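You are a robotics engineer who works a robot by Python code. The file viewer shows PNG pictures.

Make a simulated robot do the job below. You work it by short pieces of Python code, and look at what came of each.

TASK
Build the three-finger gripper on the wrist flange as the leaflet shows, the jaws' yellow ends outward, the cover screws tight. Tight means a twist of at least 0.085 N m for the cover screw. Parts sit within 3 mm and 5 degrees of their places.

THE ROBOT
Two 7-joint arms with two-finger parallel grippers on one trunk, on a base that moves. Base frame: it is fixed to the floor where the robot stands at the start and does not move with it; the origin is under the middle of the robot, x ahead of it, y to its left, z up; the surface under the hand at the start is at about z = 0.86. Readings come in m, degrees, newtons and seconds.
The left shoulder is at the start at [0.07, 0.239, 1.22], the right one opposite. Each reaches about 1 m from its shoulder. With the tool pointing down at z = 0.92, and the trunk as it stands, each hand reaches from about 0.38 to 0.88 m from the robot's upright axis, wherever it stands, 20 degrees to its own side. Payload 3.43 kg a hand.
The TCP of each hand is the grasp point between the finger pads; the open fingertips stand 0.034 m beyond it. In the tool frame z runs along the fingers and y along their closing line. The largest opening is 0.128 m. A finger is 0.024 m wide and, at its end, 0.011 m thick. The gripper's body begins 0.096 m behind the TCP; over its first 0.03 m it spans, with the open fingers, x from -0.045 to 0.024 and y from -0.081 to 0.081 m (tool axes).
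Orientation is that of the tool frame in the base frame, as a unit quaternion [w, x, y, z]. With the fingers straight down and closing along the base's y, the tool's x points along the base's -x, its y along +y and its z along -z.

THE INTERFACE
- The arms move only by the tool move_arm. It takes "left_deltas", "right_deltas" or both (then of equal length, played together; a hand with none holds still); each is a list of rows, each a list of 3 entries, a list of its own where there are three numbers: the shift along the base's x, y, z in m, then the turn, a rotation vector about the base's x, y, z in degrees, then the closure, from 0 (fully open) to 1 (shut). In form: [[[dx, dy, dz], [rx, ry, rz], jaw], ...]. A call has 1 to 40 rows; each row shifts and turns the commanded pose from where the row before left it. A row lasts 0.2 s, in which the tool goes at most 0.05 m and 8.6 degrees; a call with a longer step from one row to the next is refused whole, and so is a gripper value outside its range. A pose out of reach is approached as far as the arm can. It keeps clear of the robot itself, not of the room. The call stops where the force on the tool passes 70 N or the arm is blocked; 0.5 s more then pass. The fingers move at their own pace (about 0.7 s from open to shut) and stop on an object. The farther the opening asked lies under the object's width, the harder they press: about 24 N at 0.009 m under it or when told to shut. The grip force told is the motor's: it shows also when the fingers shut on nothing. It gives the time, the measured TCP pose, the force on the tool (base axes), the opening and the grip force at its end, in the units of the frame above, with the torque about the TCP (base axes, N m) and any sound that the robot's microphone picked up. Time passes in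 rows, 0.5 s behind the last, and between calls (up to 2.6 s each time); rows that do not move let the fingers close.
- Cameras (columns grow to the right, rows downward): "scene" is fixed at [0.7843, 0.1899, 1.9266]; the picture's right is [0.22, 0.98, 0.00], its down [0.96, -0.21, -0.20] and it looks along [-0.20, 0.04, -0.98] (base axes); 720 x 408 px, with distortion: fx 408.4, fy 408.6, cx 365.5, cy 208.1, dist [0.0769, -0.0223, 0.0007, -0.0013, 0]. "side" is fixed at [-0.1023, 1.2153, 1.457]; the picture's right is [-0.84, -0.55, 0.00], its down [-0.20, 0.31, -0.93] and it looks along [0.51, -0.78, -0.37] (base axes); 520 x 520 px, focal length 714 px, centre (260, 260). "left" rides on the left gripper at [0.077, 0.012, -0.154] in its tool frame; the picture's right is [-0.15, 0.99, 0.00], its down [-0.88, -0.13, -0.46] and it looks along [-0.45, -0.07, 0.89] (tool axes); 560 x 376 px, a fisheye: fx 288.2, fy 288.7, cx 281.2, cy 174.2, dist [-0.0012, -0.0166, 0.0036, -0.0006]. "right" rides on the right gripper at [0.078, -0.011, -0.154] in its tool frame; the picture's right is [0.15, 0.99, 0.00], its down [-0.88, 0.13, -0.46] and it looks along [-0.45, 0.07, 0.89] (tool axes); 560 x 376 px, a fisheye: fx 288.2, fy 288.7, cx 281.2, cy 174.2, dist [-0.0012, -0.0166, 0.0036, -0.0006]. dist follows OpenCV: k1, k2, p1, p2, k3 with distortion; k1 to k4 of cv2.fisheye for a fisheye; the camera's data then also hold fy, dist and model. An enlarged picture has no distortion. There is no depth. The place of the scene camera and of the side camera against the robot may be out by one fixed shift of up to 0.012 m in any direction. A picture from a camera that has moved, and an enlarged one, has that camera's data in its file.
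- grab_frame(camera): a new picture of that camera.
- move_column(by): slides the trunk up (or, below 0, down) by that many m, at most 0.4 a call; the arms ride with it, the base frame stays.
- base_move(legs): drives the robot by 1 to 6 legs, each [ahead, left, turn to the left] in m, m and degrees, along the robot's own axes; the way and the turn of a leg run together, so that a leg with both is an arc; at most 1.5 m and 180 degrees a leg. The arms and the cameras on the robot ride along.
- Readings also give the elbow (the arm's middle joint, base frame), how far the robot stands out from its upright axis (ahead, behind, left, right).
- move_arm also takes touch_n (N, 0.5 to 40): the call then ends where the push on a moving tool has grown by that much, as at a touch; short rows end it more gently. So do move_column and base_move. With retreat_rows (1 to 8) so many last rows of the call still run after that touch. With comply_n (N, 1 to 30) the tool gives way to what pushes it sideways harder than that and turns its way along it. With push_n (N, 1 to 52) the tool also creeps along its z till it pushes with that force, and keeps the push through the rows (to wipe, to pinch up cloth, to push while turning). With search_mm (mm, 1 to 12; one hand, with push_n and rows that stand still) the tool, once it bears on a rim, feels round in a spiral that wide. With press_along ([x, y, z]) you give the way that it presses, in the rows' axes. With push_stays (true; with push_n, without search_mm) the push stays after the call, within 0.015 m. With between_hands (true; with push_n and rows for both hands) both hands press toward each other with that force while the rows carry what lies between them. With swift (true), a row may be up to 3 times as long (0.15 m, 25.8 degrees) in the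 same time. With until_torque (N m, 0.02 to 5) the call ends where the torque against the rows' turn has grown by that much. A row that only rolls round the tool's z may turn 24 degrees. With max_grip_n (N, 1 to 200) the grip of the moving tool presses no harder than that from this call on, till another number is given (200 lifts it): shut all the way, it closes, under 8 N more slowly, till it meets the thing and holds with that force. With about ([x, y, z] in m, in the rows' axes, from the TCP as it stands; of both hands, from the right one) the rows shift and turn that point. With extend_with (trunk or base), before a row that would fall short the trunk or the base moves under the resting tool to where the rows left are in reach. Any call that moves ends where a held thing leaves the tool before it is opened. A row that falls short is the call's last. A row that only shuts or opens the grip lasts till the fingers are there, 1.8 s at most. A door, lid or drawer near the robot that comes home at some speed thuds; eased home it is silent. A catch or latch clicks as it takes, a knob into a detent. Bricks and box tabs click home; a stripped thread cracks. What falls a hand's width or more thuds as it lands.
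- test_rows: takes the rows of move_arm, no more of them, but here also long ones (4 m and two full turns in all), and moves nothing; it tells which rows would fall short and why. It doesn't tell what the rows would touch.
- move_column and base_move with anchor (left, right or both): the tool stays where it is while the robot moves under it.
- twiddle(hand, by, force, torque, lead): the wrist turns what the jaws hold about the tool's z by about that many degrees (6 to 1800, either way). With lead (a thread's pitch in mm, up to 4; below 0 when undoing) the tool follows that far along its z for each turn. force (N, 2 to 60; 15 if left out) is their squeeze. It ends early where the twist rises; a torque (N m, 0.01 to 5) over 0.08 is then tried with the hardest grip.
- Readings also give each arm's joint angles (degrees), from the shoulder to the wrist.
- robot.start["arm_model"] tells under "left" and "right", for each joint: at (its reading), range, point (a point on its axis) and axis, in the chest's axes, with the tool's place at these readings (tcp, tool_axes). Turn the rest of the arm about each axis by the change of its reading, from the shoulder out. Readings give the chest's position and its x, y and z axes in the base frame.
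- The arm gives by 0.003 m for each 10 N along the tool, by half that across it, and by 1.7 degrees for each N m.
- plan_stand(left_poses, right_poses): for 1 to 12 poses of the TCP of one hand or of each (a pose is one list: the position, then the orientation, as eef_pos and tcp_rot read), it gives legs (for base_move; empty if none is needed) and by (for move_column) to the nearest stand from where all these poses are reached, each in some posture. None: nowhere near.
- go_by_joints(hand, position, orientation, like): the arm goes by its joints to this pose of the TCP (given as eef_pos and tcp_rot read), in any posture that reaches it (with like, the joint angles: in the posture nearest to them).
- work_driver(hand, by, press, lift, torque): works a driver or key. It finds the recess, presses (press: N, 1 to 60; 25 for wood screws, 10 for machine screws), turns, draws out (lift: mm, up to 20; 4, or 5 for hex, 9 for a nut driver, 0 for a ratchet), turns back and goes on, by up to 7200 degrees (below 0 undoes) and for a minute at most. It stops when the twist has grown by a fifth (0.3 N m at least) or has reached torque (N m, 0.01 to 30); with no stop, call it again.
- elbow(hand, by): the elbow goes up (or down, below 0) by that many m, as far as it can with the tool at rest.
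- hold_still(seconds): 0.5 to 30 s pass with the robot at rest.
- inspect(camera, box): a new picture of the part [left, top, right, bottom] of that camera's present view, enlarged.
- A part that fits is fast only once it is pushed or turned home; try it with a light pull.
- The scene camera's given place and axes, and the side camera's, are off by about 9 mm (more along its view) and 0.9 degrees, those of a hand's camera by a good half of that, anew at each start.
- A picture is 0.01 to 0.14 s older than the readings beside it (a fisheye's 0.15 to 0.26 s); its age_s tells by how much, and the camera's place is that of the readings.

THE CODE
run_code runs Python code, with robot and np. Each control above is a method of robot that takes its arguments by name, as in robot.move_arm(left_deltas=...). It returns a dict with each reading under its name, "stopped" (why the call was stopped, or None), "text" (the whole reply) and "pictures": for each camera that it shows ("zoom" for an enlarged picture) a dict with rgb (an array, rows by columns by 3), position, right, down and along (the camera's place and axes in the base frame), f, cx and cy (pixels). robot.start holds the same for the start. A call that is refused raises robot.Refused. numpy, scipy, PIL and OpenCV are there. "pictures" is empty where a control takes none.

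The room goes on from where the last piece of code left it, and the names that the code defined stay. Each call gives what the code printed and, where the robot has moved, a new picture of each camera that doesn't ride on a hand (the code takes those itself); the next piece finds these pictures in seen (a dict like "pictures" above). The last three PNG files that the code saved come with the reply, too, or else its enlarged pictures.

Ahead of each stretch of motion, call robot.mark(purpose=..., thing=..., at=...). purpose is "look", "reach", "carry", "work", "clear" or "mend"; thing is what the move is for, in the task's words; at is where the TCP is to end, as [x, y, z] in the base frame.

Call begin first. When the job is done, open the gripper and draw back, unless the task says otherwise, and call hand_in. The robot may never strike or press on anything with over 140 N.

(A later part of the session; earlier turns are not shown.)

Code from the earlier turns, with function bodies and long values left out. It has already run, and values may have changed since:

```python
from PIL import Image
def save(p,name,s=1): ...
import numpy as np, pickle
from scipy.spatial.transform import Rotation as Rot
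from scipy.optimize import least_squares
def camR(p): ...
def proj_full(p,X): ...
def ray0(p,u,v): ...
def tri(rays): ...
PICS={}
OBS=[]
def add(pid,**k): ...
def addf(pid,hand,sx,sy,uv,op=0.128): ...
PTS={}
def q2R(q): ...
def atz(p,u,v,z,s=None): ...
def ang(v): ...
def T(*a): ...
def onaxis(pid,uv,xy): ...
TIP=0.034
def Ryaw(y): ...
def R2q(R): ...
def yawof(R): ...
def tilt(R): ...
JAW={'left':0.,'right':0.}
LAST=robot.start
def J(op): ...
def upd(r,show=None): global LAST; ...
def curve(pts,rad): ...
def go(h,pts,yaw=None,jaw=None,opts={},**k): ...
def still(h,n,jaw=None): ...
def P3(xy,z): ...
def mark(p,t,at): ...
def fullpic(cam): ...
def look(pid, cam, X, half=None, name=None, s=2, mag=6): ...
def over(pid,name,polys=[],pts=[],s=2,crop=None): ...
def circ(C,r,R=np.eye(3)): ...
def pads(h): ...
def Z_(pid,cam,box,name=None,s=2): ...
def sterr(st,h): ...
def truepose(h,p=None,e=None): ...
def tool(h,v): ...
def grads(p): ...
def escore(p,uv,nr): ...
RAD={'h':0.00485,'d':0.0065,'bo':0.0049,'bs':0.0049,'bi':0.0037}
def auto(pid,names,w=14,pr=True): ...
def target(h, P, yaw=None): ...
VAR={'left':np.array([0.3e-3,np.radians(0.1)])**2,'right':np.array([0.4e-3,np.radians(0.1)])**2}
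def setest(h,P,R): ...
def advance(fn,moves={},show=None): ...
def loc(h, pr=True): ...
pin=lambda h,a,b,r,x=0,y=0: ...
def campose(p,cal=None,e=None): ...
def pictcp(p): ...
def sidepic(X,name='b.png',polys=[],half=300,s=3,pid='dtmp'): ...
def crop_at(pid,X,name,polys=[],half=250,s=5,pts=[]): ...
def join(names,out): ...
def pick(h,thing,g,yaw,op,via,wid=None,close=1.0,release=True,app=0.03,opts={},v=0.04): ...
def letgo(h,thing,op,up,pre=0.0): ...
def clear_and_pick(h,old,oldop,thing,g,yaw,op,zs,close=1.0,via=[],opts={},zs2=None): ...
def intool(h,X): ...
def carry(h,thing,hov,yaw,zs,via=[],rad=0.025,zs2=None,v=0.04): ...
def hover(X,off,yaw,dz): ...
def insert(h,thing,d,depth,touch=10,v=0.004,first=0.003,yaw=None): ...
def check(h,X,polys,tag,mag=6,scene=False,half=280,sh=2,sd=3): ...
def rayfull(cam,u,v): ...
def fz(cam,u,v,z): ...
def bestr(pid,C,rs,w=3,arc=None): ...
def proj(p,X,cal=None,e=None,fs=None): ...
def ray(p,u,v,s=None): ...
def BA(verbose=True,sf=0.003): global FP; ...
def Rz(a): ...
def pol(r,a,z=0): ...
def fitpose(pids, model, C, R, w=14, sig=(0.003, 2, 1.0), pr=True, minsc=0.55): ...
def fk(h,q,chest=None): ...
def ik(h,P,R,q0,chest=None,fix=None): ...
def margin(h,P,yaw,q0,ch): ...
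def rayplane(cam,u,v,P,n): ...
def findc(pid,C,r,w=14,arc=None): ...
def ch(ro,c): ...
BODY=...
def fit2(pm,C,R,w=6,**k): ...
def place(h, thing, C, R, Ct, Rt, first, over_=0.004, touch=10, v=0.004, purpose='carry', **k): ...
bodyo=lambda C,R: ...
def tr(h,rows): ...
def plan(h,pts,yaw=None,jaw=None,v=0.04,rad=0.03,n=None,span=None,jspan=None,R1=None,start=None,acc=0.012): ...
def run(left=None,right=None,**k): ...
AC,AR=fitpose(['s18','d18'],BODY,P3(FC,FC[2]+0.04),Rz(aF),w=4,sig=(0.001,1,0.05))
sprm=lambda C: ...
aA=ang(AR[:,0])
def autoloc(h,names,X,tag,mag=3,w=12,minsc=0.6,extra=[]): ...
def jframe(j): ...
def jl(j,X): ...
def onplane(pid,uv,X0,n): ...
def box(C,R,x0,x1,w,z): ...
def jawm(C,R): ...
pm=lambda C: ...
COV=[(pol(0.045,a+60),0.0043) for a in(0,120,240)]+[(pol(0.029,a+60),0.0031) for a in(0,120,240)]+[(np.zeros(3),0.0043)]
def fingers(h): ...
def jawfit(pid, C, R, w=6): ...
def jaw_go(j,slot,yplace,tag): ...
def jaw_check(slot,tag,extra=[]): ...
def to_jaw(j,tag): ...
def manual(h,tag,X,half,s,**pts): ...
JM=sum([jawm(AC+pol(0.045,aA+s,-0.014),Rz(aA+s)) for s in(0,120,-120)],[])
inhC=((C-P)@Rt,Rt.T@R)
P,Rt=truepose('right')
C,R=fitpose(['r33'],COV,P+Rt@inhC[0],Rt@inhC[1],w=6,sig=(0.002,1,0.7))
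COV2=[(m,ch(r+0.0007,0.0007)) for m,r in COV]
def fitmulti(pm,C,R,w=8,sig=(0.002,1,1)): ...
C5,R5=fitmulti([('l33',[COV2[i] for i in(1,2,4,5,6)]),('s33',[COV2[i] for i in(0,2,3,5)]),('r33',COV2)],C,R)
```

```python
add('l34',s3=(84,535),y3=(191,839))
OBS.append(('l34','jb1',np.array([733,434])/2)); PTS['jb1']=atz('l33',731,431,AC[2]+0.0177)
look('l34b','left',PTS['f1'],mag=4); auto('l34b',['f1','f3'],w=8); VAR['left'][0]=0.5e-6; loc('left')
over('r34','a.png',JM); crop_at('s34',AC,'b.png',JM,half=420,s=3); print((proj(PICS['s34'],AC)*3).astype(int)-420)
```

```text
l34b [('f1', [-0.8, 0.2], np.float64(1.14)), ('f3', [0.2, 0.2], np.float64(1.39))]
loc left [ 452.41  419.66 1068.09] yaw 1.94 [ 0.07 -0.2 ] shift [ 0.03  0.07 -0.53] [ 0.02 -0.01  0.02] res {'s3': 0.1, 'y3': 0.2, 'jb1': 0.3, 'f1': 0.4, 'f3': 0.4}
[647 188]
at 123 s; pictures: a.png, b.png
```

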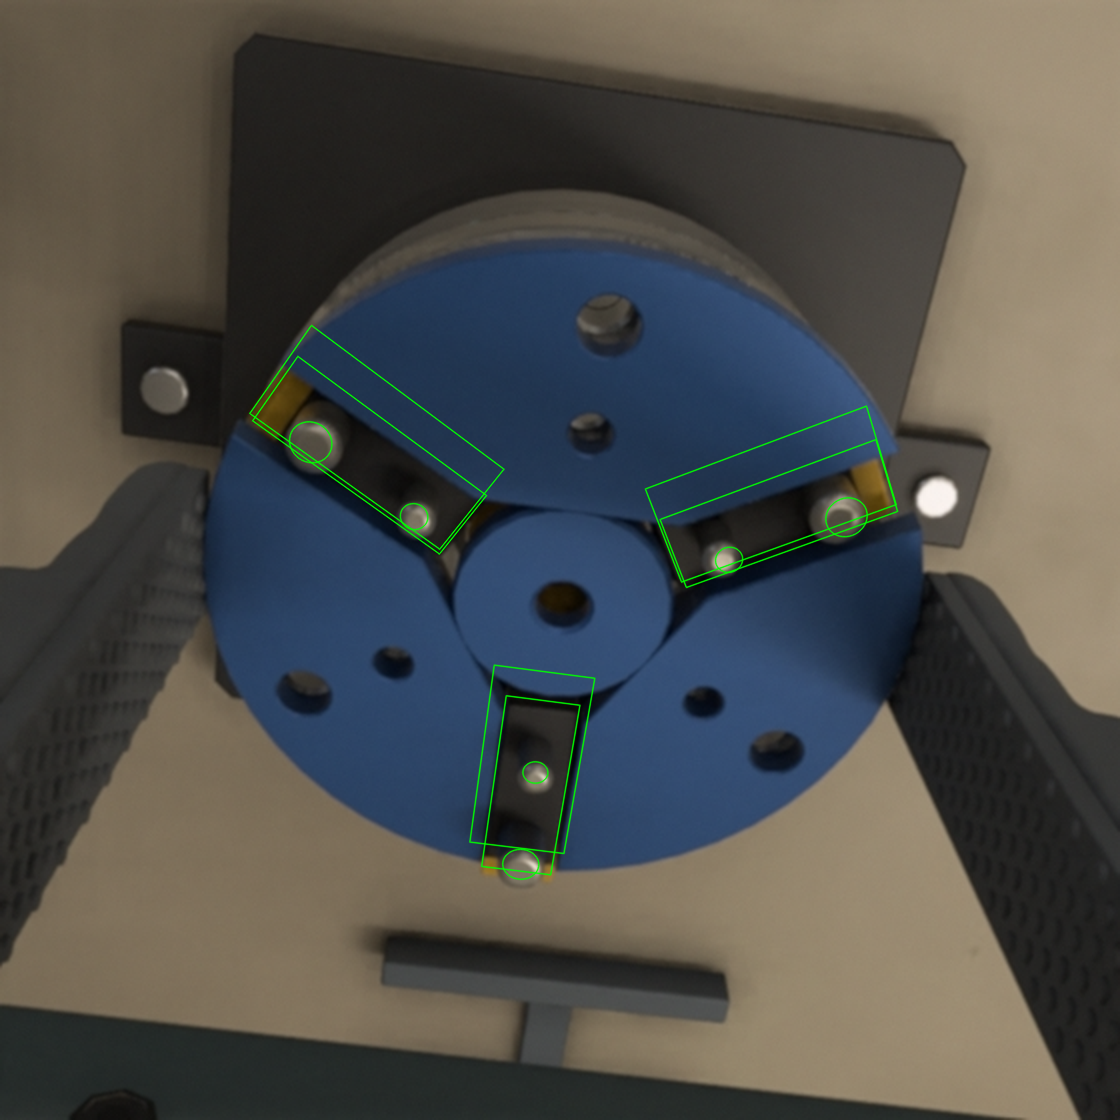

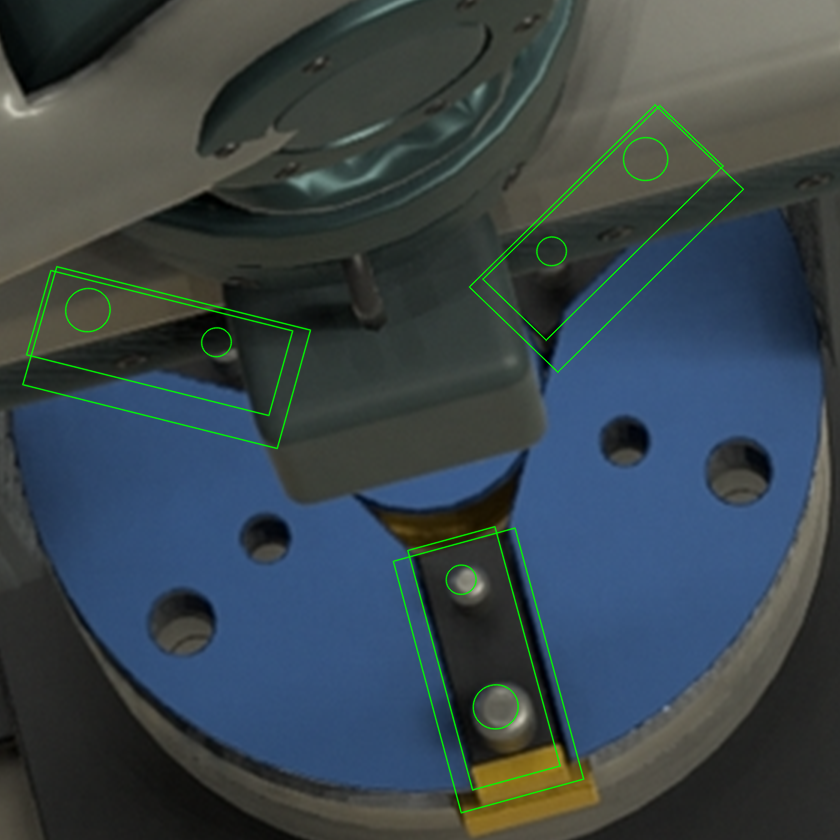

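```python
add('r34',boltR=(164,389),boltL=(936,496)); look('r34b','right',PTS['s3'],mag=3); auto('r34b',['rh1','rh2','rh3'],w=8); loc('right')
ob=[('l34',i,np.array(uv)/2) for i,uv in((1,(405,344)),(4,(471,429)),(6,(585,573)),(5,(490,661)),(2,(440,707)))]
ob+=[('r34',i,np.array(uv)/2) for i,uv in((1,(609,324)),(4,(591,434)),(6,(562,606)),(2,(305,692)),(5,(393,661)),(0,(776,751)),(3,(703,701)))]
ob+=[('s34',i,(np.array(uv)+[647,188])/3) for i,uv in((2,(182,622)),(5,(266,538)),(3,(624,440)),(0,(738,471)))]
def fitob(ob,model,C,R):
    f=lambda e: np.concatenate([(proj(PICS[p],C+e[:3]+Rot.from_rotvec(e[3:]).as_matrix()@R@model[i][0])-c)/0.5 for p,i,c in ob])
    s=least_squares(f,np.zeros(6),x_scale=0.001,loss='soft_l1'); e=s.x; C2=C+e[:3]; R2=Rot.from_rotvec(e[3:]).as_matrix()@R
    print('fit',(C2*1000).round(2),'yaw %.2f'%ang(R2[:,0]),'zaxis',np.degrees(R2[:2,2]).round(2),'res',[round(float(np.linalg.norm(x))*0.5,1) for x in s.fun.reshape(-1,2)]); return C2,R2
C7,R7=fitob(ob,COV,AC+[0,0,0.012],Rz(aA))
print('bottom centre',((C7-R7[:,2]*0.006-AC)@Rz(aA)*1000))
for a in(120,-120):
    for r_ in(0.02,0.054):
        for s in(1,-1):
            X=C7+R7@(Rz(a)@[r_,s*0.0065,0]+[0,0,-0.006]); print(a,r_,s,((X-AC)@Rz(aA+a)*1000).round(1))
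c0=np.array([647,188]); PJ={}
for nm,uv in(('Ab',(499,709)),('As',(464,580)),('Bb',(643,158)),('Bs',(549,251)),('Cb',(93,309)),('Cs',(221,342))):
    a={'A':0,'B':120,'C':-120}[nm[0]]; X=atz('s32',*(c0+uv),AC[2]+0.0177,s=3); PJ[nm]=X; print(nm,((X-AC)@Rz(aA+a)*1000).round(2))
```

```text
r34b [('rh1', [-0.6, 2.0], np.float64(1.27)), ('rh2', [-0.4, 1.6], np.float64(1.26)), ('rh3', [-1.0, 0.8], np.float64(1.2))]
loc right [539.16 170.31 982.48] yaw 2.57 [ 0.13 -0.01] shift [-0.04  0.61  0.48] [ 0.02  0.03 -0.19] res {'boltR': 0.7, 'boltL': 0.3, 'rh1': 0.2, 'rh2': 0.5, 'rh3': 0.2}
fit [539.09 170.57 953.68] yaw 3.10 zaxis [7.48 0.08] res [0.3, 0.7, 0.5, 0.2, 0.3, 0.6, 1.3, 0.9, 1.1, 0.3, 0.7, 0.7, 1.0, 0.9, 0.8, 0.5]
bottom centre [-1.7623  0.9645  8.0141]
120 0.02 1 [21.6  7.4 10.1]
120 0.02 -1 [21.7 -5.5  8.7]
120 0.054 1 [55.6  7.3 12.5]
120 0.054 -1 [55.6 -5.6 11.1]
-120 0.02 1 [20.   4.5  8.5]
-120 0.02 -1 [20.  -8.4 10. ]
-120 0.054 1 [54.   4.6 10.5]
-120 0.054 -1 [53.9 -8.3 12. ]
Ab [45.4   0.35 17.7 ]
As [27.14  0.35 17.7 ]
Bb [44.85  0.36 17.7 ]
Bs [26.78  0.29 17.7 ]
Cb [44.37 -0.32 17.7 ]
Cs [26.42 -0.19 17.7 ]
at 123 s; pictures: 374_zoom.png
```

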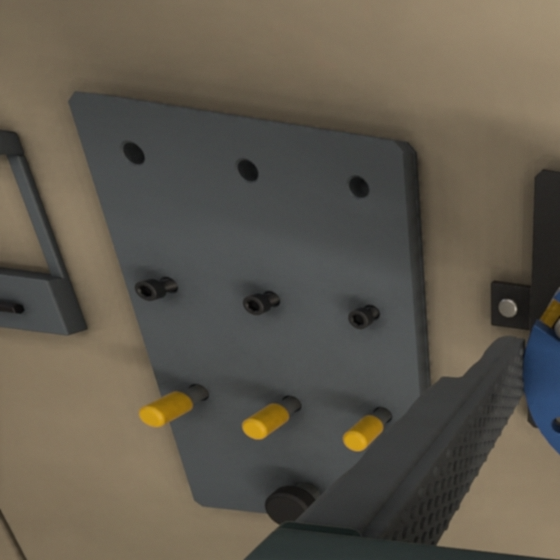

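```python
ideal=AC+Rz(aA)@[-0.00034,0.00021,0]
ax=C7-R7[:,2]*0.0027; d=ideal-ax; d[2]=0; print(d*1000)
mark('mend','cover',truepose('right')[0]+d)
run(right=[[(d/2).tolist(),[0,0,0.1],1.0]]*2)
def covfit(tag,C,R):
    look('l'+tag,'left',AC,mag=6); look('s'+tag,'scene',AC); look('r'+tag,'right',AC,mag=2.6)
    return fitmulti([('l'+tag,[COV2[i] for i in(1,2,4,5,6)]),('s'+tag,[COV2[i] for i in(0,2,3,5)])],C,R,w=4,sig=(0.002,1,3))
def findc(pid,C,r,w=14,arc=None,R=None):
    p=PICS[pid]; t=np.linspace(0,2*np.pi,48,endpoint=False); R=FR[0] if R is None else R
    rings=[(r,0)] if np.isscalar(r) else r; UV=[];NR=[]
    for rr,dz in rings:
        f=lambda t: proj(p,np.array(C)+np.stack([rr*np.cos(t),rr*np.sin(t),0*t+dz],1)@R.T)
        tg=f(t+0.01)-f(t-0.01); nr=np.stack([tg[:,1],-tg[:,0]],1); nr/=np.linalg.norm(nr,axis=1)[:,None]; UV.append(f(t)); NR.append(nr)
    uv=np.concatenate(UV); nr=np.concatenate(NR); b=np.zeros(2)
    for W,st in((w,1.),(1.,0.2)):
        a=np.arange(-W,W+1e-6,st); D=np.stack(np.meshgrid(a,a),-1).reshape(-1,2)+b
        sc=escore(p,uv[None]+D[:,None],nr[None]).mean(1); b=D[sc.argmax()]
    return proj(p,np.array(C))+b,b,sc.max()
FR=[R7]
C7b,R7b=fitmulti([('l34',[COV2[i] for i in(1,2,4,5,6)]),('s34',[COV2[i] for i in(0,2,3,5)])],C7,R7,w=4,sig=(0.002,1,3))
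C8,R8=covfit('35',C7+d,R7); FR=[np.eye(3)]
print('axis-ideal',(C8-R8[:,2]*0.0027-ideal)*1000)
over('l35','a.png',[circ(C8+R8@m,r[0][0],R8) for m,r in COV2],[PTS['jb1'],PTS['s3']],crop=(100,200,1000,850))
```

```text
[ 1.0302 -0.6811  0.    ]
r t 123.9 est [540.2 169.6 982.4] yaw 2.75 [ 0.12 -0.01] read-pred [ 0.  -0.4 -0.7] [-0.01  0.02 -0.13] F [0.4, 1.1, -1.1] T [0.02, -0.02, 0.03] op 0.1089 g 24.6 stop: None
fit [539.05 170.69 954.06] yaw 3.03 zaxis [7.94 1.09] res [0.3, 0.1, 0.3, 0.2, 0.2, 0.4, 0.2, 0.2, 0.2]
fit [539.85 169.35 953.34] yaw 3.12 zaxis [8.02 1.26] res [0.4, 0.3, 0.6, 0.5, 0.3, 1.0, 0.8, 1.0, 0.9]
axis-ideal [-0.293  -0.5913 10.95  ]
at 124 s; pictures: scene, side, a.png
```

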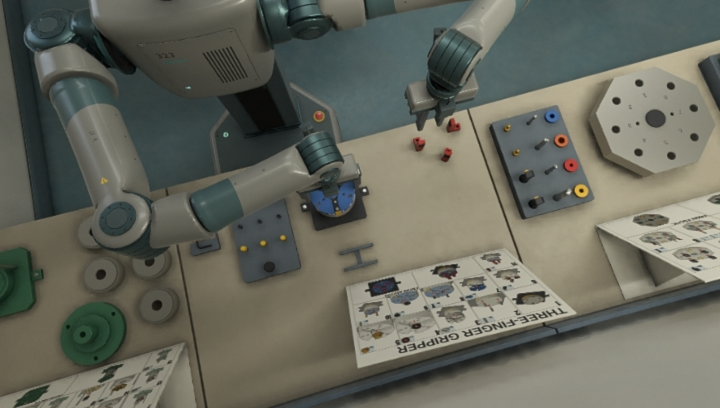

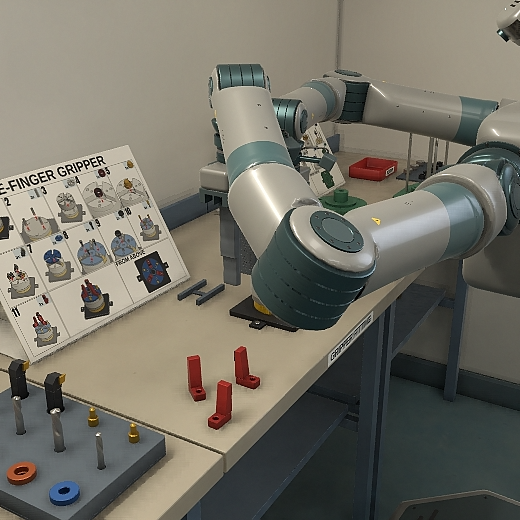

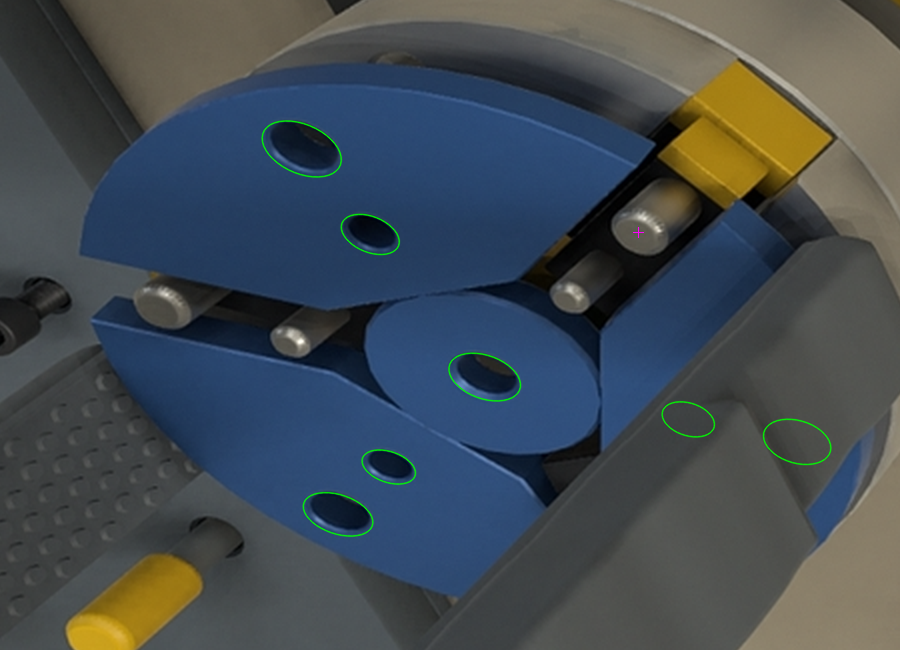

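```python
P=truepose('right')[0]; mark('carry','cover',P+[0.0002,0.0003,-0.008])
rows=[[[0.0002,0.0003,-0.0008],[0,0,0],1.0]]+[[[0,0,-0.0015],[0,0,0],1.0]]*7
r=run(right=rows,touch_n=5)
look('l36','left',AC,mag=6); over('l36','a.png',[circ(AC+[0,0,0.006]+Rz(aA)@m,r[0][0]) for m,r in COV2],[PTS['jb1']],crop=(100,150,1000,800))
```

```text
r t 126.3 est [540.4 169.  975.2] yaw 2.67 [ 0.12 -0.08] read-pred [0. 0. 0.] [-0.01 -0.1  -0.11] F [-0.1, 0.2, 0.3] T [0.04, -0.03, -0.01] op 0.1089 g 24.2 stop: stopped in row 8 (right hand): the force on the tool changed by as much as was asked; the commanded pose now lies on the row's line, as far along as the tool got
   >> stopped in row 8 (right hand): the force on the tool changed by as much as was asked; the commanded pose now lies on the row's line, as far along as the tool got
at 126 s; pictures: scene, side, a.png
```

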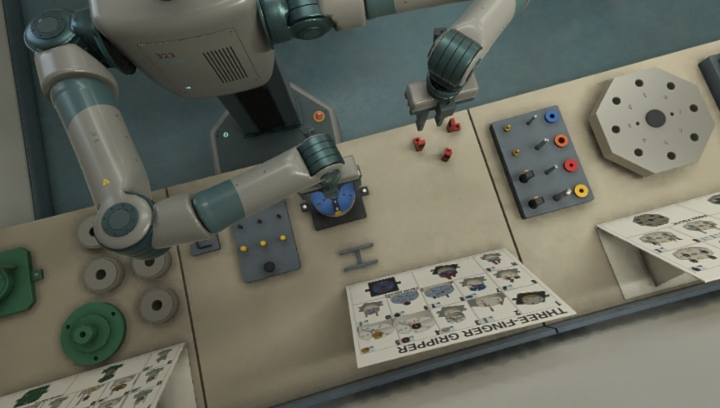

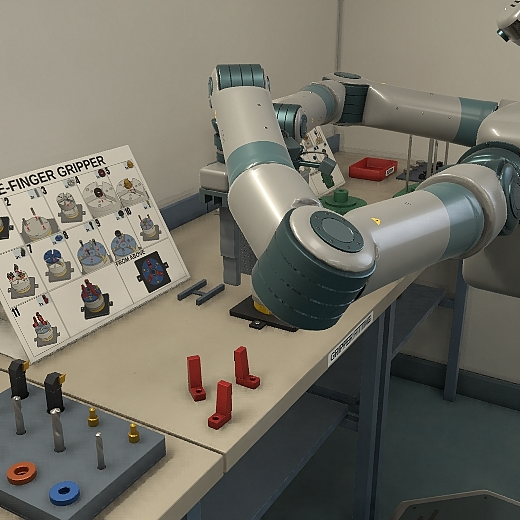

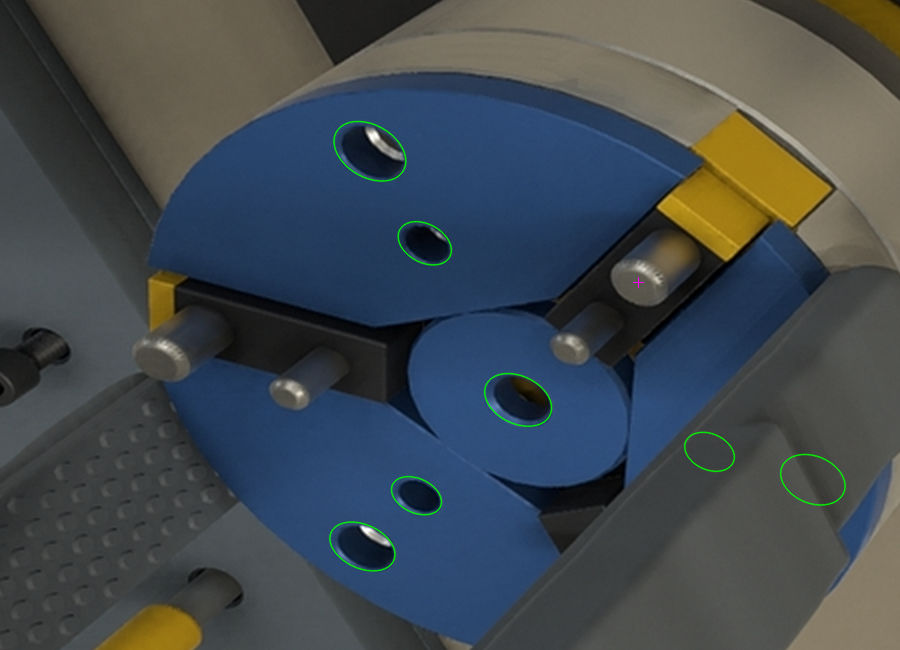

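```python
P=truepose('right')[0]; mark('clear','cover',P3(P,1.005)); run(right=still('right',1,0.0))
def staged(rows,j0,j1,i0,i1): return [[a,b,float(j0+(j1-j0)*np.clip((i-i0)/max(i1-i0,1),0,1))] for i,(a,b,c) in enumerate(rows)]
g=PTS['s3']+[0,0,TIP-0.0055]; mark('reach','cover screw',g)
rows=plan('right',[P3(P,1.02),P3(g,1.0),g],0,0,rad=0.02,span=(1,2)); print(len(rows))
rows=staged(rows,0,J(0.024),3,len(rows)-4)
run(right=rows+still('right',1,1.0))
look('s37','scene',AC); FR=[np.eye(3)]
CV,RV=fitmulti([('s37',COV2)],AC+[0,0,0.006],Rz(aA),w=4,sig=(0.002,1,0.01)); CV=atz('s37',*proj(PICS['s37'],CV),AC[2]+0.006,s=1); print('cover-body',(CV-AC)*1000)
crop_at('s37',AC,'t1.png',[circ(AC+Rz(aA)@m,r[1][0]) for m,r in BODY[:6]],half=400,s=3)
look('r37','right',tool('right',[0,0,0.03]),mag=3); auto('r37',['rh3','rh2'],w=10); loc('right')
X=tool('right',[0,0,0.03]); look('r37b','right',X,mag=6); crop_at('r37b',X,'t2.png',pads('right')+[circ(PTS['s3'],0.005)],half=300,s=2); join(['t1.png','t2.png'],'a.png'); print(intool('right',PTS['s3'])*1000)
```

```text
r t 126.6 est [540.4 169.1 975.2] yaw 2.66 [ 0.07 -0.05] read-pred [-0.1  0.2  0. ] [-0.12  0.08 -0.04] F [0.1, 1.0, 0.5] T [-0.02, 0.03, 0.01] op 0.128 g 0.1 stop: None
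10
r t 129.5 est [558.5  20.  915.7] yaw 0.10 [-0.    0.05] read-pred [ 0.4 -1.2 -3.1] [0.   0.11 0.23] F [0.0, 0.4, 1.4] T [-0.02, 0.0, -0.02] op 0.0084 g 23.8 stop: None
fit [540.09 169.77 944.83] yaw 3.19 zaxis [-0.  0.] res [0.1, 0.3, 0.3, 0.1, 0.1, 0.1, 0.1]
cover-body [0.1941 0.1028 6.    ]
r37 [('rh3', [-0.4, -1.6], np.float64(1.33))]
loc right [558.82  20.17 915.7 ] yaw 0.09 [0.   0.04] shift [0.32 0.14 0.04] [ 0.   -0.01 -0.  ] res {'rh3': 0.0}
[ 0.5677  0.7156 26.3168]
at 130 s; pictures: scene, side, a.png
```

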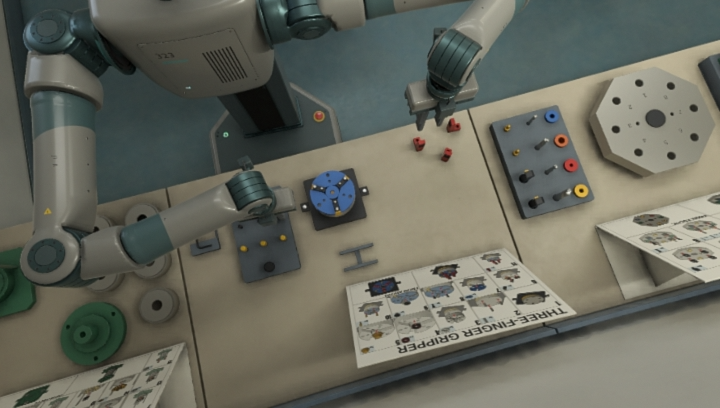

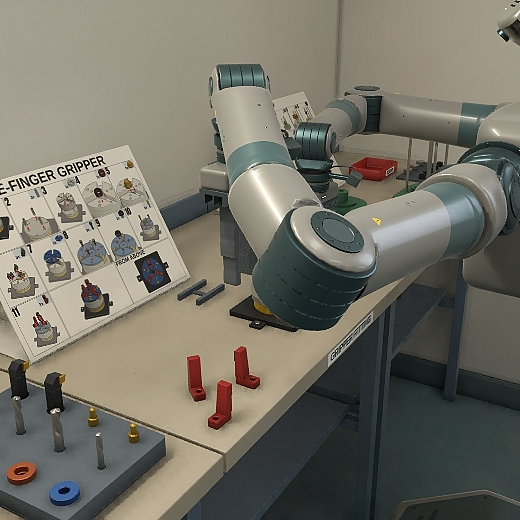

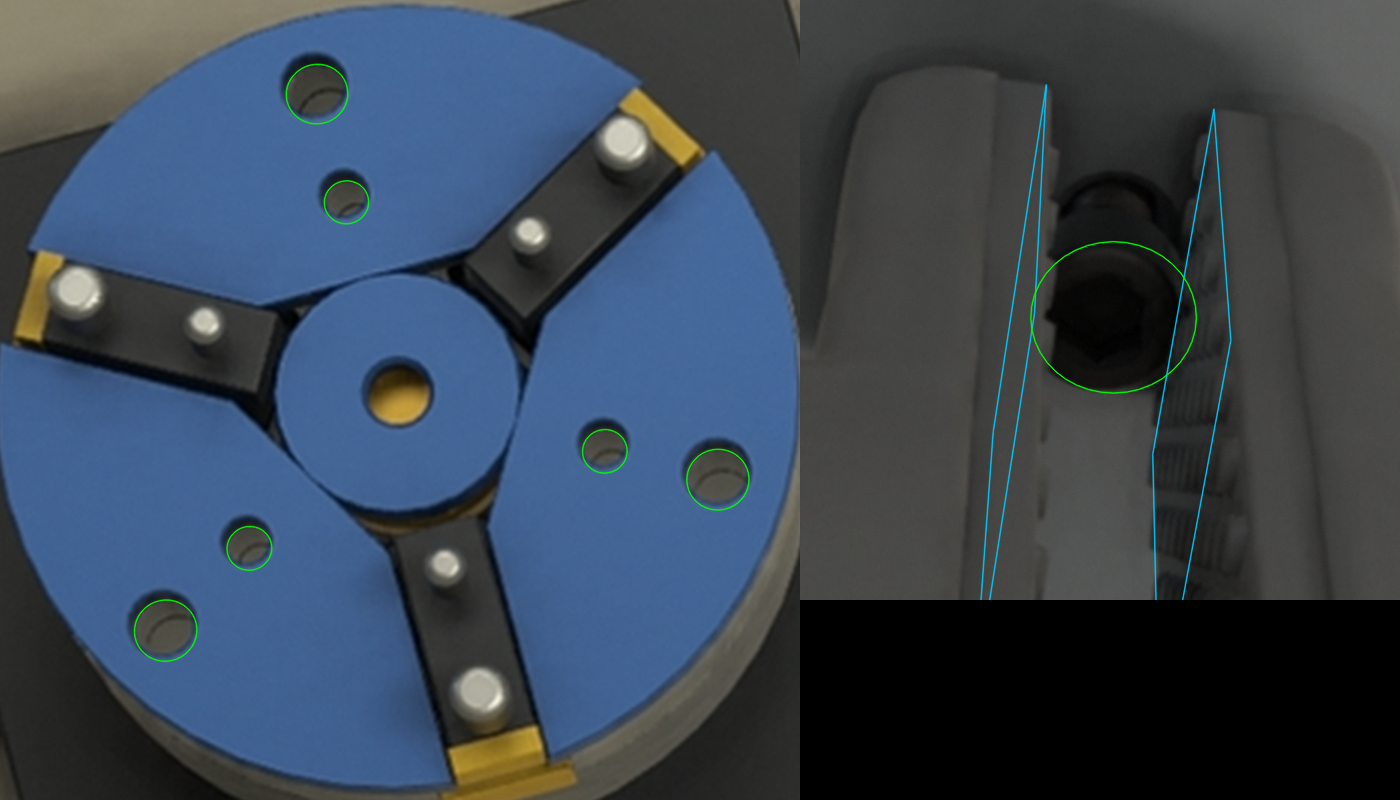

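```python
aV=ang(RV[:,0])
for i in range(3): PTS['vo%d'%i]=CV+Rz(aV)@COV[i][0]; PTS['vi%d'%i]=CV+Rz(aV)@COV[3+i][0]
PTS['vc']=CV.copy(); RAD.update({'vo':COV2[0][1],'vi':COV2[3][1],'vc':COV2[6][1]})
VH=['vo0','vo1','vo2','vi0','vi1','vi2','vc']
def scr(h,off,L=0.026): return [circ(tool(h,off),0.0048),circ(tool(h,off+[0,0,0.006]),0.0048),circ(tool(h,off+[0,0,L]),0.003)]
def leftloc(tag):
    look(tag+'f','left',PTS['f1'],mag=4); auto(tag+'f',['f1','f3'],w=8,pr=False); VAR['left'][0]=0.5e-6
    autoloc('left',LV,AC,tag,mag=6,w=6,minsc=0.45)
LV=['vo1','vi1','vc','vo2','vi2']
def twoview(X,polys,tag,half=300,sl=3,sr=2):
    look(tag+'h','right',X,mag=6); crop_at(tag+'h',X,'t1.png',polys,half=half,s=sr)
    look(tag+'l','left',X,mag=6); crop_at(tag+'l',X,'t2.png',polys,half=half,s=sl); join(['t1.png','t2.png'],'a.png')
off=np.array([0.00065,0,0.0263]); H=PTS['vi0']
carry('right','cover screw',hover(H,off+[0,0,0.026],0,0.005),0,1.03)
autoloc('right',VH,AC,'r38',mag=2.6); leftloc('l38')
twoview(H+[0,0,0.01],scr('right',off)+[(circ(H,0.0038),(255,0,0))],'c38'); print((tool('right',off+[0,0,0.026])-H)*1000)
```

```text
r t 132.2 est [ 553.6  196.3 1004.3] yaw 0.07 [-0.    0.03] read-pred [-0.6  0.8  1.7] [-0.    0.11  0.23] F [-0.9, -0.2, -0.1] T [-0.01, -0.02, -0.02] op 0.0085 g 23.7 stop: None
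r38 [('vo1', [0.8, -0.8], 0.91), ('vo2', [1.4, -2.0], 0.89), ('vi0', [3.0, 8.4], 0.84), ('vi1', [0.8, -1.6], 0.81), ('vi2', [1.0, -2.0], 0.9), ('vc', [0.8, -2.6], 0.93)]
loc right [ 553.87  196.17 1005.52] yaw 0.07 [-0.01  0.02] shift [ 0.3  -0.11  1.26] [-0.01 -0.01  0.  ] res {'vo1': 0.6, 'vo2': 0.2, 'vi1': 0.0, 'vi2': 0.1, 'vc': 0.8}
l38 [('vo1', [0.6, 0.4], 1.02), ('vi1', [0.6, 0.2], 1.08), ('vc', [1.0, -0.4], 1.13), ('vo2', [0.8, 0.4], 1.18), ('vi2', [0.4, 0.4], 1.19)]
loc left [ 452.49  419.45 1068.07] yaw 1.91 [ 0.08 -0.21] shift [ 0.07 -0.21 -0.03] [ 0.01 -0.01 -0.03] res {'f1': 0.1, 'f3': 0.2, 'vo1': 0.2, 'vi1': 0.1, 'vc': 0.7, 'vo2': 0.2, 'vi2': 0.3}
[-0.1969  0.4823  7.4981]
at 132 s; pictures: scene, side, a.png
```

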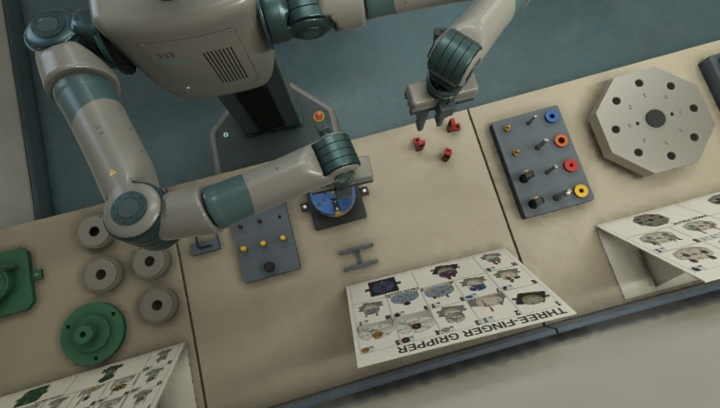

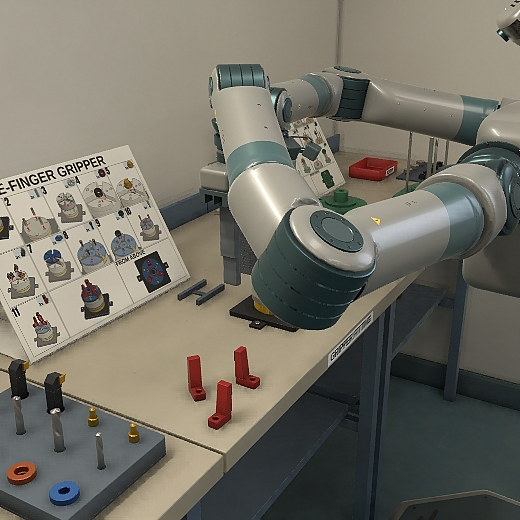

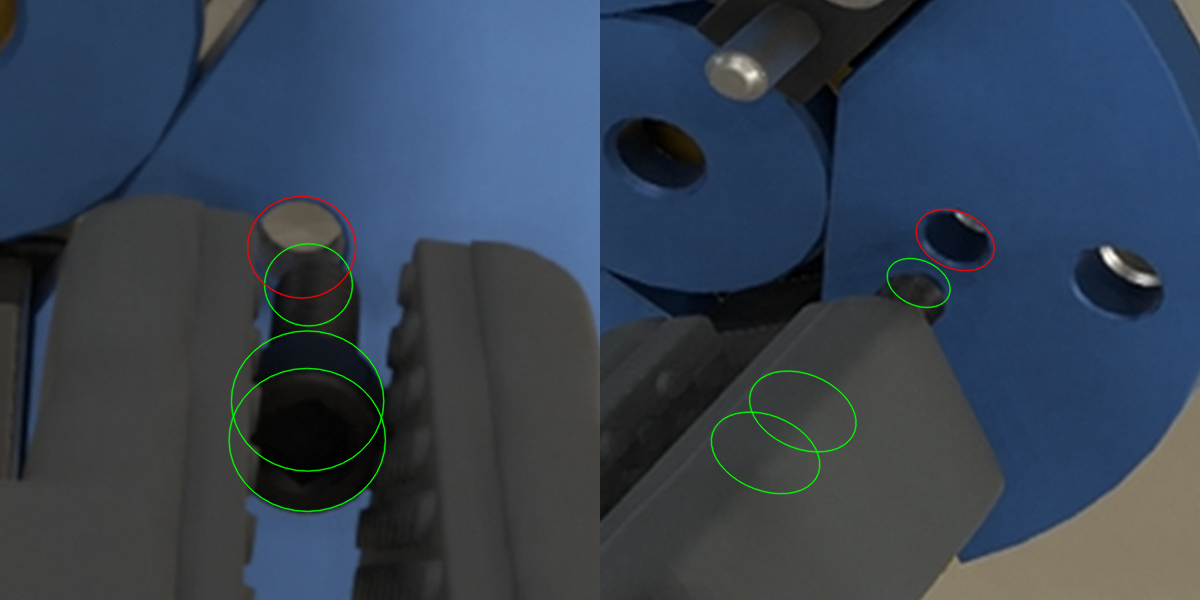

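```python
def cray(tag,X,half,s,uv):
    c0=np.maximum((proj(PICS[tag],X)*s).astype(int)-half,0); return ray(tag,*(c0+np.array(uv)),s=s)
def tip2(tag,X,a,b,half=300,sl=3,sr=2):
    W,e=tri([cray(tag+'h',X,half,sr,a),cray(tag+'l',X,half,sl,(b[0]-2*half,b[1]))]); return W,np.round(np.array(e)*1000,2)
X=H+[0,0,0.01]
def bright(tag,X,name,half,s,g=0.5):
    p=PICS[tag]; im=np.array(Image.fromarray(p['rgb']).resize((p['rgb'].shape[1]*s,p['rgb'].shape[0]*s),Image.LANCZOS)); u,v=(proj(p,X)*s).astype(int)
    im=im[v-half:v+half,u-half:u+half].astype(float); im=(im/im.max())**g*255; Image.fromarray(im.astype(np.uint8)).save(name)
bright('c38h',X,'t1.png',300,4);bright('c38l',X,'t2.png',300,6);join(['t1.png','t2.png'],'a.png')
W,e=tip2('c38',X,(314,297),(911,299)); print((W-H)*1000,e,intool('right',W)*1000)
```

```text
[-0.1233  0.899   9.8097] [0.17 0.17] [ 0.5769  0.4161 49.9883]
at 132 s; pictures: a.png
```

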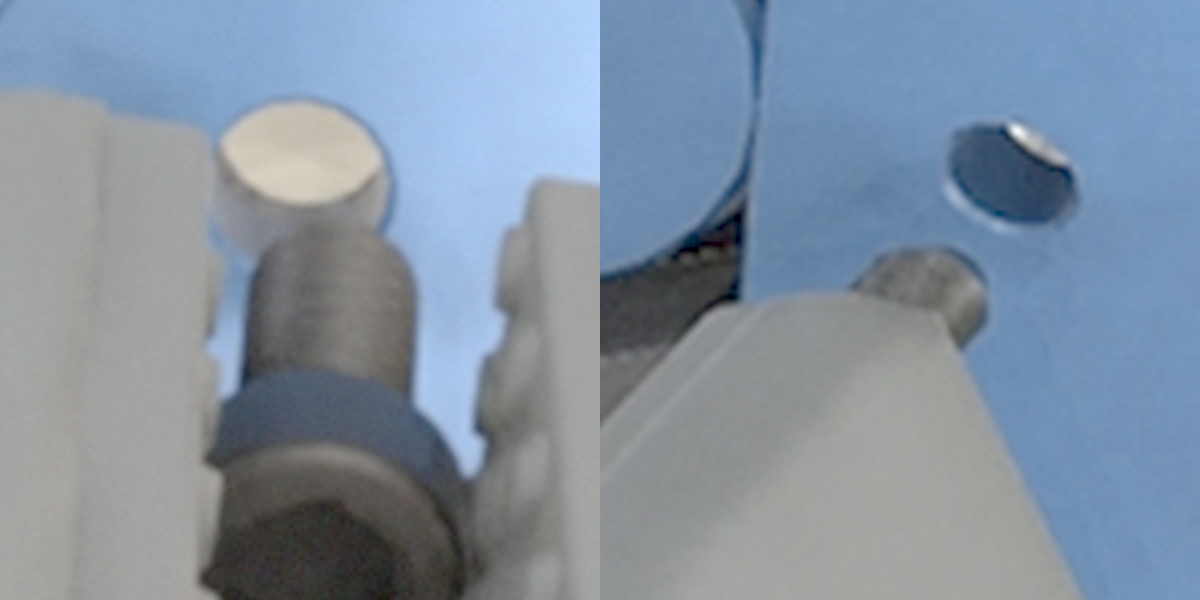

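```python
r=insert('right','cover screw',[0.0001,-0.0009],0.021,touch=4,v=0.003,first=0.004,yaw=0)
leftloc('l39'); autoloc('right',VH,AC,'r39',mag=2.6)
twoview(H+[0,0,0.01],scr('right',off+[0,0.0004,0],0.024)+[(circ(H,0.0038),(255,0,0))],'c39'); print((tool('right',off+[0,0,0])-H)*1000)
```

```text
r t 134.4 est [554.1 195.3 984.3] yaw 0.03 [0.03 0.  ] read-pred [ 0.7  0.5 -1.9] [ 0.23 -0.    0.23] F [1.2, -0.8, -0.8] T [-0.06, -0.03, 0.03] op 0.0085 g 23.8 stop: None
sank 21.2
l39 [('vo1', [0.2, -0.2], 0.98), ('vi1', [-0.0, -0.4], 1.1), ('vc', [-0.0, -1.0], 1.1), ('vo2', [-0.2, -0.4], 1.16), ('vi2', [-0.6, -0.4], 1.18)]
loc left [ 452.4   419.63 1068.32] yaw 1.94 [ 0.08 -0.19] shift [-0.08  0.17  0.25] [-0.    0.01  0.03] res {'f1': 0.3, 'f3': 0.2, 'vo1': 0.3, 'vi1': 0.1, 'vc': 0.6, 'vo2': 0.1, 'vi2': 0.5}
r39 [('vo1', [-2.2, 2.6], 0.84), ('vo2', [-3.2, 3.2], 0.88), ('vi0', [-1.0, 11.2], 0.71), ('vi1', [-2.2, 2.4], 0.78), ('vi2', [-3.0, 3.0], 0.85), ('vc', [-2.8, 2.0], 0.88)]
loc right [553.41 195.94 983.3 ] yaw 0.05 [0.07 0.02] shift [-0.65  0.6  -0.97] [0.04 0.02 0.02] res {'vo1': 0.5, 'vo2': 0.7, 'vi1': 0.4, 'vi2': 0.5, 'vc': 0.7}
[-0.639   0.2952 11.2855]
at 134 s; pictures: scene, side, a.png
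```

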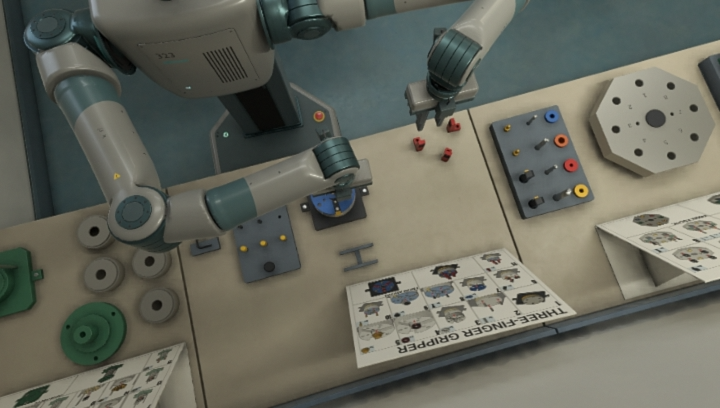

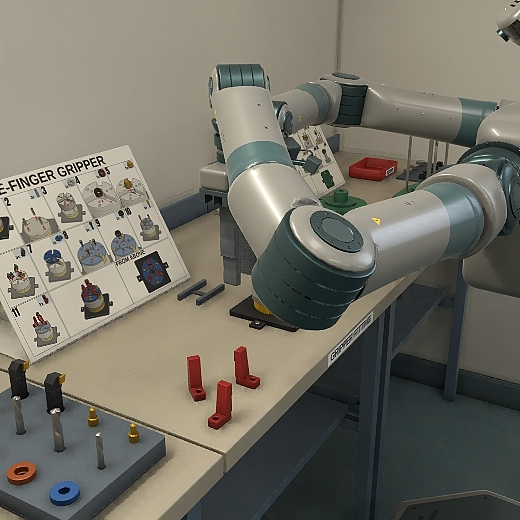

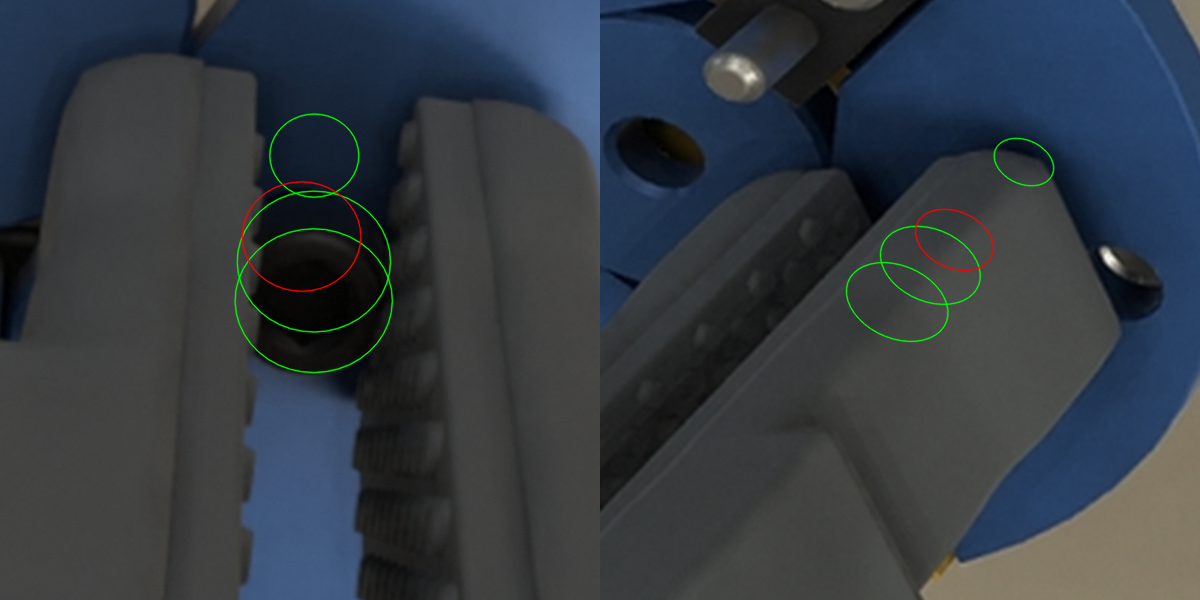

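```python
mark('work','cover screw',truepose('right')[0])
run(right=still('right',1,J(0.017)))
autoloc('right',VH,AC,'r40',mag=2.6,minsc=0.75)
def headz(tag,H,zs=np.arange(0.004,0.013,0.0002)):
    p=PICS[tag]; t=np.radians(np.linspace(0,360,60)); o=[]
    for z in zs:
        f=lambda t: proj(p,H+np.stack([0.0046*np.cos(t),0.0046*np.sin(t),0*t+z],1)); tg=f(t+0.01)-f(t-0.01); nr=np.stack([tg[:,1],-tg[:,0]],1); nr/=np.linalg.norm(nr,axis=1)[:,None]
        o.append(escore(p,f(t),nr).mean())
    return zs[np.argmax(o)]
def headpic(H,tag,z=None):
    X=H+[0,0,0.008]; look(tag+'h','right',X,mag=6); look(tag+'l','left',X,mag=6)
    for k in 'hl':
        p=PICS[tag+k]; p['rgb']=((p['rgb']/p['rgb'].max())**0.55*255).astype(np.uint8)
    z=headz(tag+'h',H) if z is None else z; print('head top over cover',round(z*1000,1))
    pol_=[circ(H+[0,0,z],0.0048),(circ(H+[0,0,0.006],0.0048),(255,0,0))]
    crop_at(tag+'h',X,'t1.png',pol_,half=250,s=3); crop_at(tag+'l',X,'t2.png',pol_,half=250,s=5); join(['t1.png','t2.png'],'a.png'); return z
z=headpic(H,'h40'); print('tips over cover',(tool('right',[0,0,TIP])-H)*1000)
```

```text
r t 135.0 est [553.4 196.  983.3] yaw 0.07 [0.07 0.03] read-pred [-0.3  1.1  0.4] [0.05 0.09 0.18] F [0.3, -0.1, -0.1] T [0.01, 0.0, 0.03] op 0.0163 g 0.0 stop: None
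r40 [('vo1', [-0.8, 0.4], 0.83), ('vo2', [-0.6, 1.0], 0.88), ('vi0', [-0.2, 12.8], 0.79), ('vi1', [-0.6, 0.2], 0.77), ('vi2', [-0.6, 0.8], 0.86), ('vc', [-0.8, 0.2], 0.86)]
loc right [553.28 196.18 983.15] yaw 0.04 [0.09 0.04] shift [-0.1   0.15 -0.19] [ 0.02  0.01 -0.03] res {'vo1': 0.1, 'vo2': 0.4, 'vi1': 0.3, 'vi2': 0.3, 'vc': 0.3}
head top over cover 9.2
tips over cover [-0.1317  0.5583  3.4272]
at 135 s; pictures: scene, side, a.png
```

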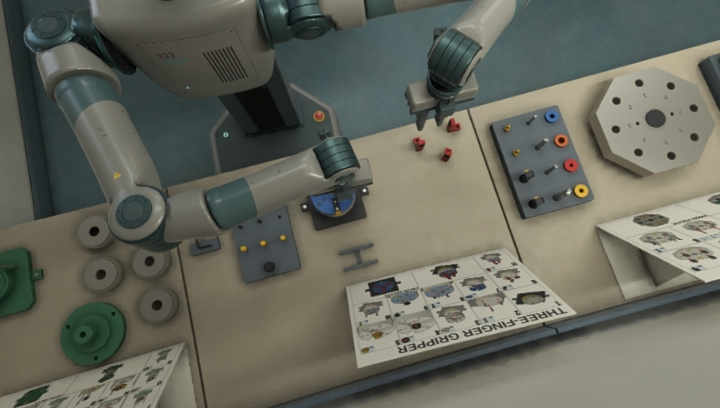

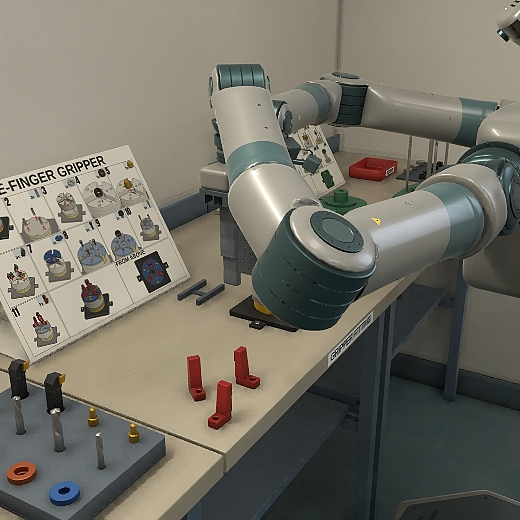

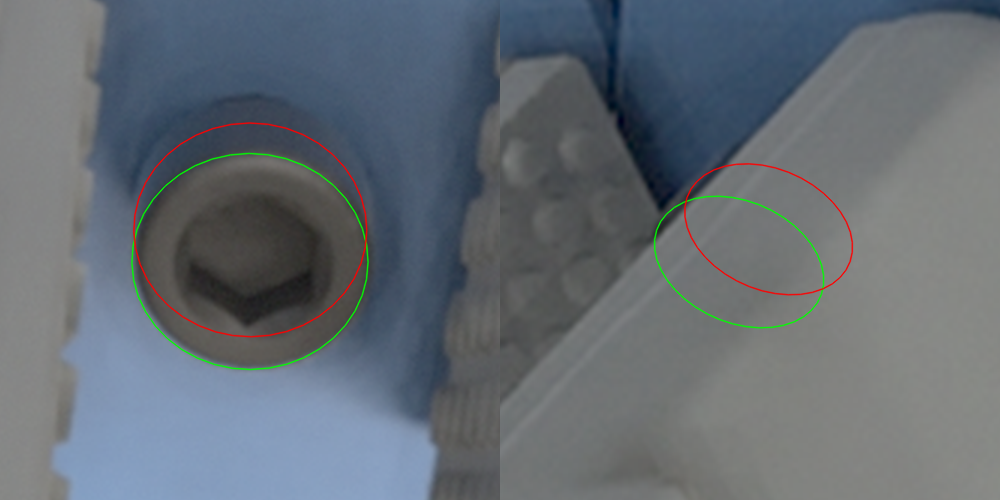

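```python
run(right=[[[0.0001,-0.0009,0.0002],[0,0,0],JAW['right']]])
def twid(by,**k):
    r=advance(lambda: robot.twiddle(hand='right',by=by,**k),{'right':'free'}); JAW['right']=J(r['right_opening']); print(r['right_joint angles']); return r
r=twid(360,force=15,torque=0.12,lead=0.1)
autoloc('right',VH,AC,'r41',mag=2.6,minsc=0.75,w=16)
z=headpic(H,'h41'); print('tips over cover',(tool('right',[0,0,TIP])-H)*1000)
```

```text
r t 135.6 est [553.5 195.4 983.4] yaw 0.06 [0.09 0.05] read-pred [0.8 1.3 1. ] [0.03 0.07 0.19] F [0.0, 0.1, 0.8] T [-0.03, -0.01, 0.01] op 0.0163 g 0.0 stop: None
r t 152.7 est [553.8 196.3 981.8] yaw -179.54 [0.23 0.34] read-pred [0. 0. 0.] [0. 0. 0.] F [-0.2, -0.1, 0.7] T [0.01, -0.01, -0.03] op 0.0157 g 0.0 stop: None
   >> fingers rolled: 360.0 | strokes: 3
[107.1, -14.3, -96.1, 86.6, -72.5, 80.6, 98.1]
r41 [('vo2', [-0.6, -3.4], 0.95), ('vi0', [-0.4, 4.4], 0.9), ('vi2', [-0.4, -3.2], 1.02)]
loc right [552.95 196.01 982.23] yaw -179.57 [0.2  0.36] shift [-0.85 -0.29  0.43] [-0.02  0.01 -0.03] res {'vo2': 0.2, 'vi2': 0.1}
head top over cover 9.4
tips over cover [-0.6481  0.4544  2.5094]
at 153 s; pictures: scene, side, a.png
```

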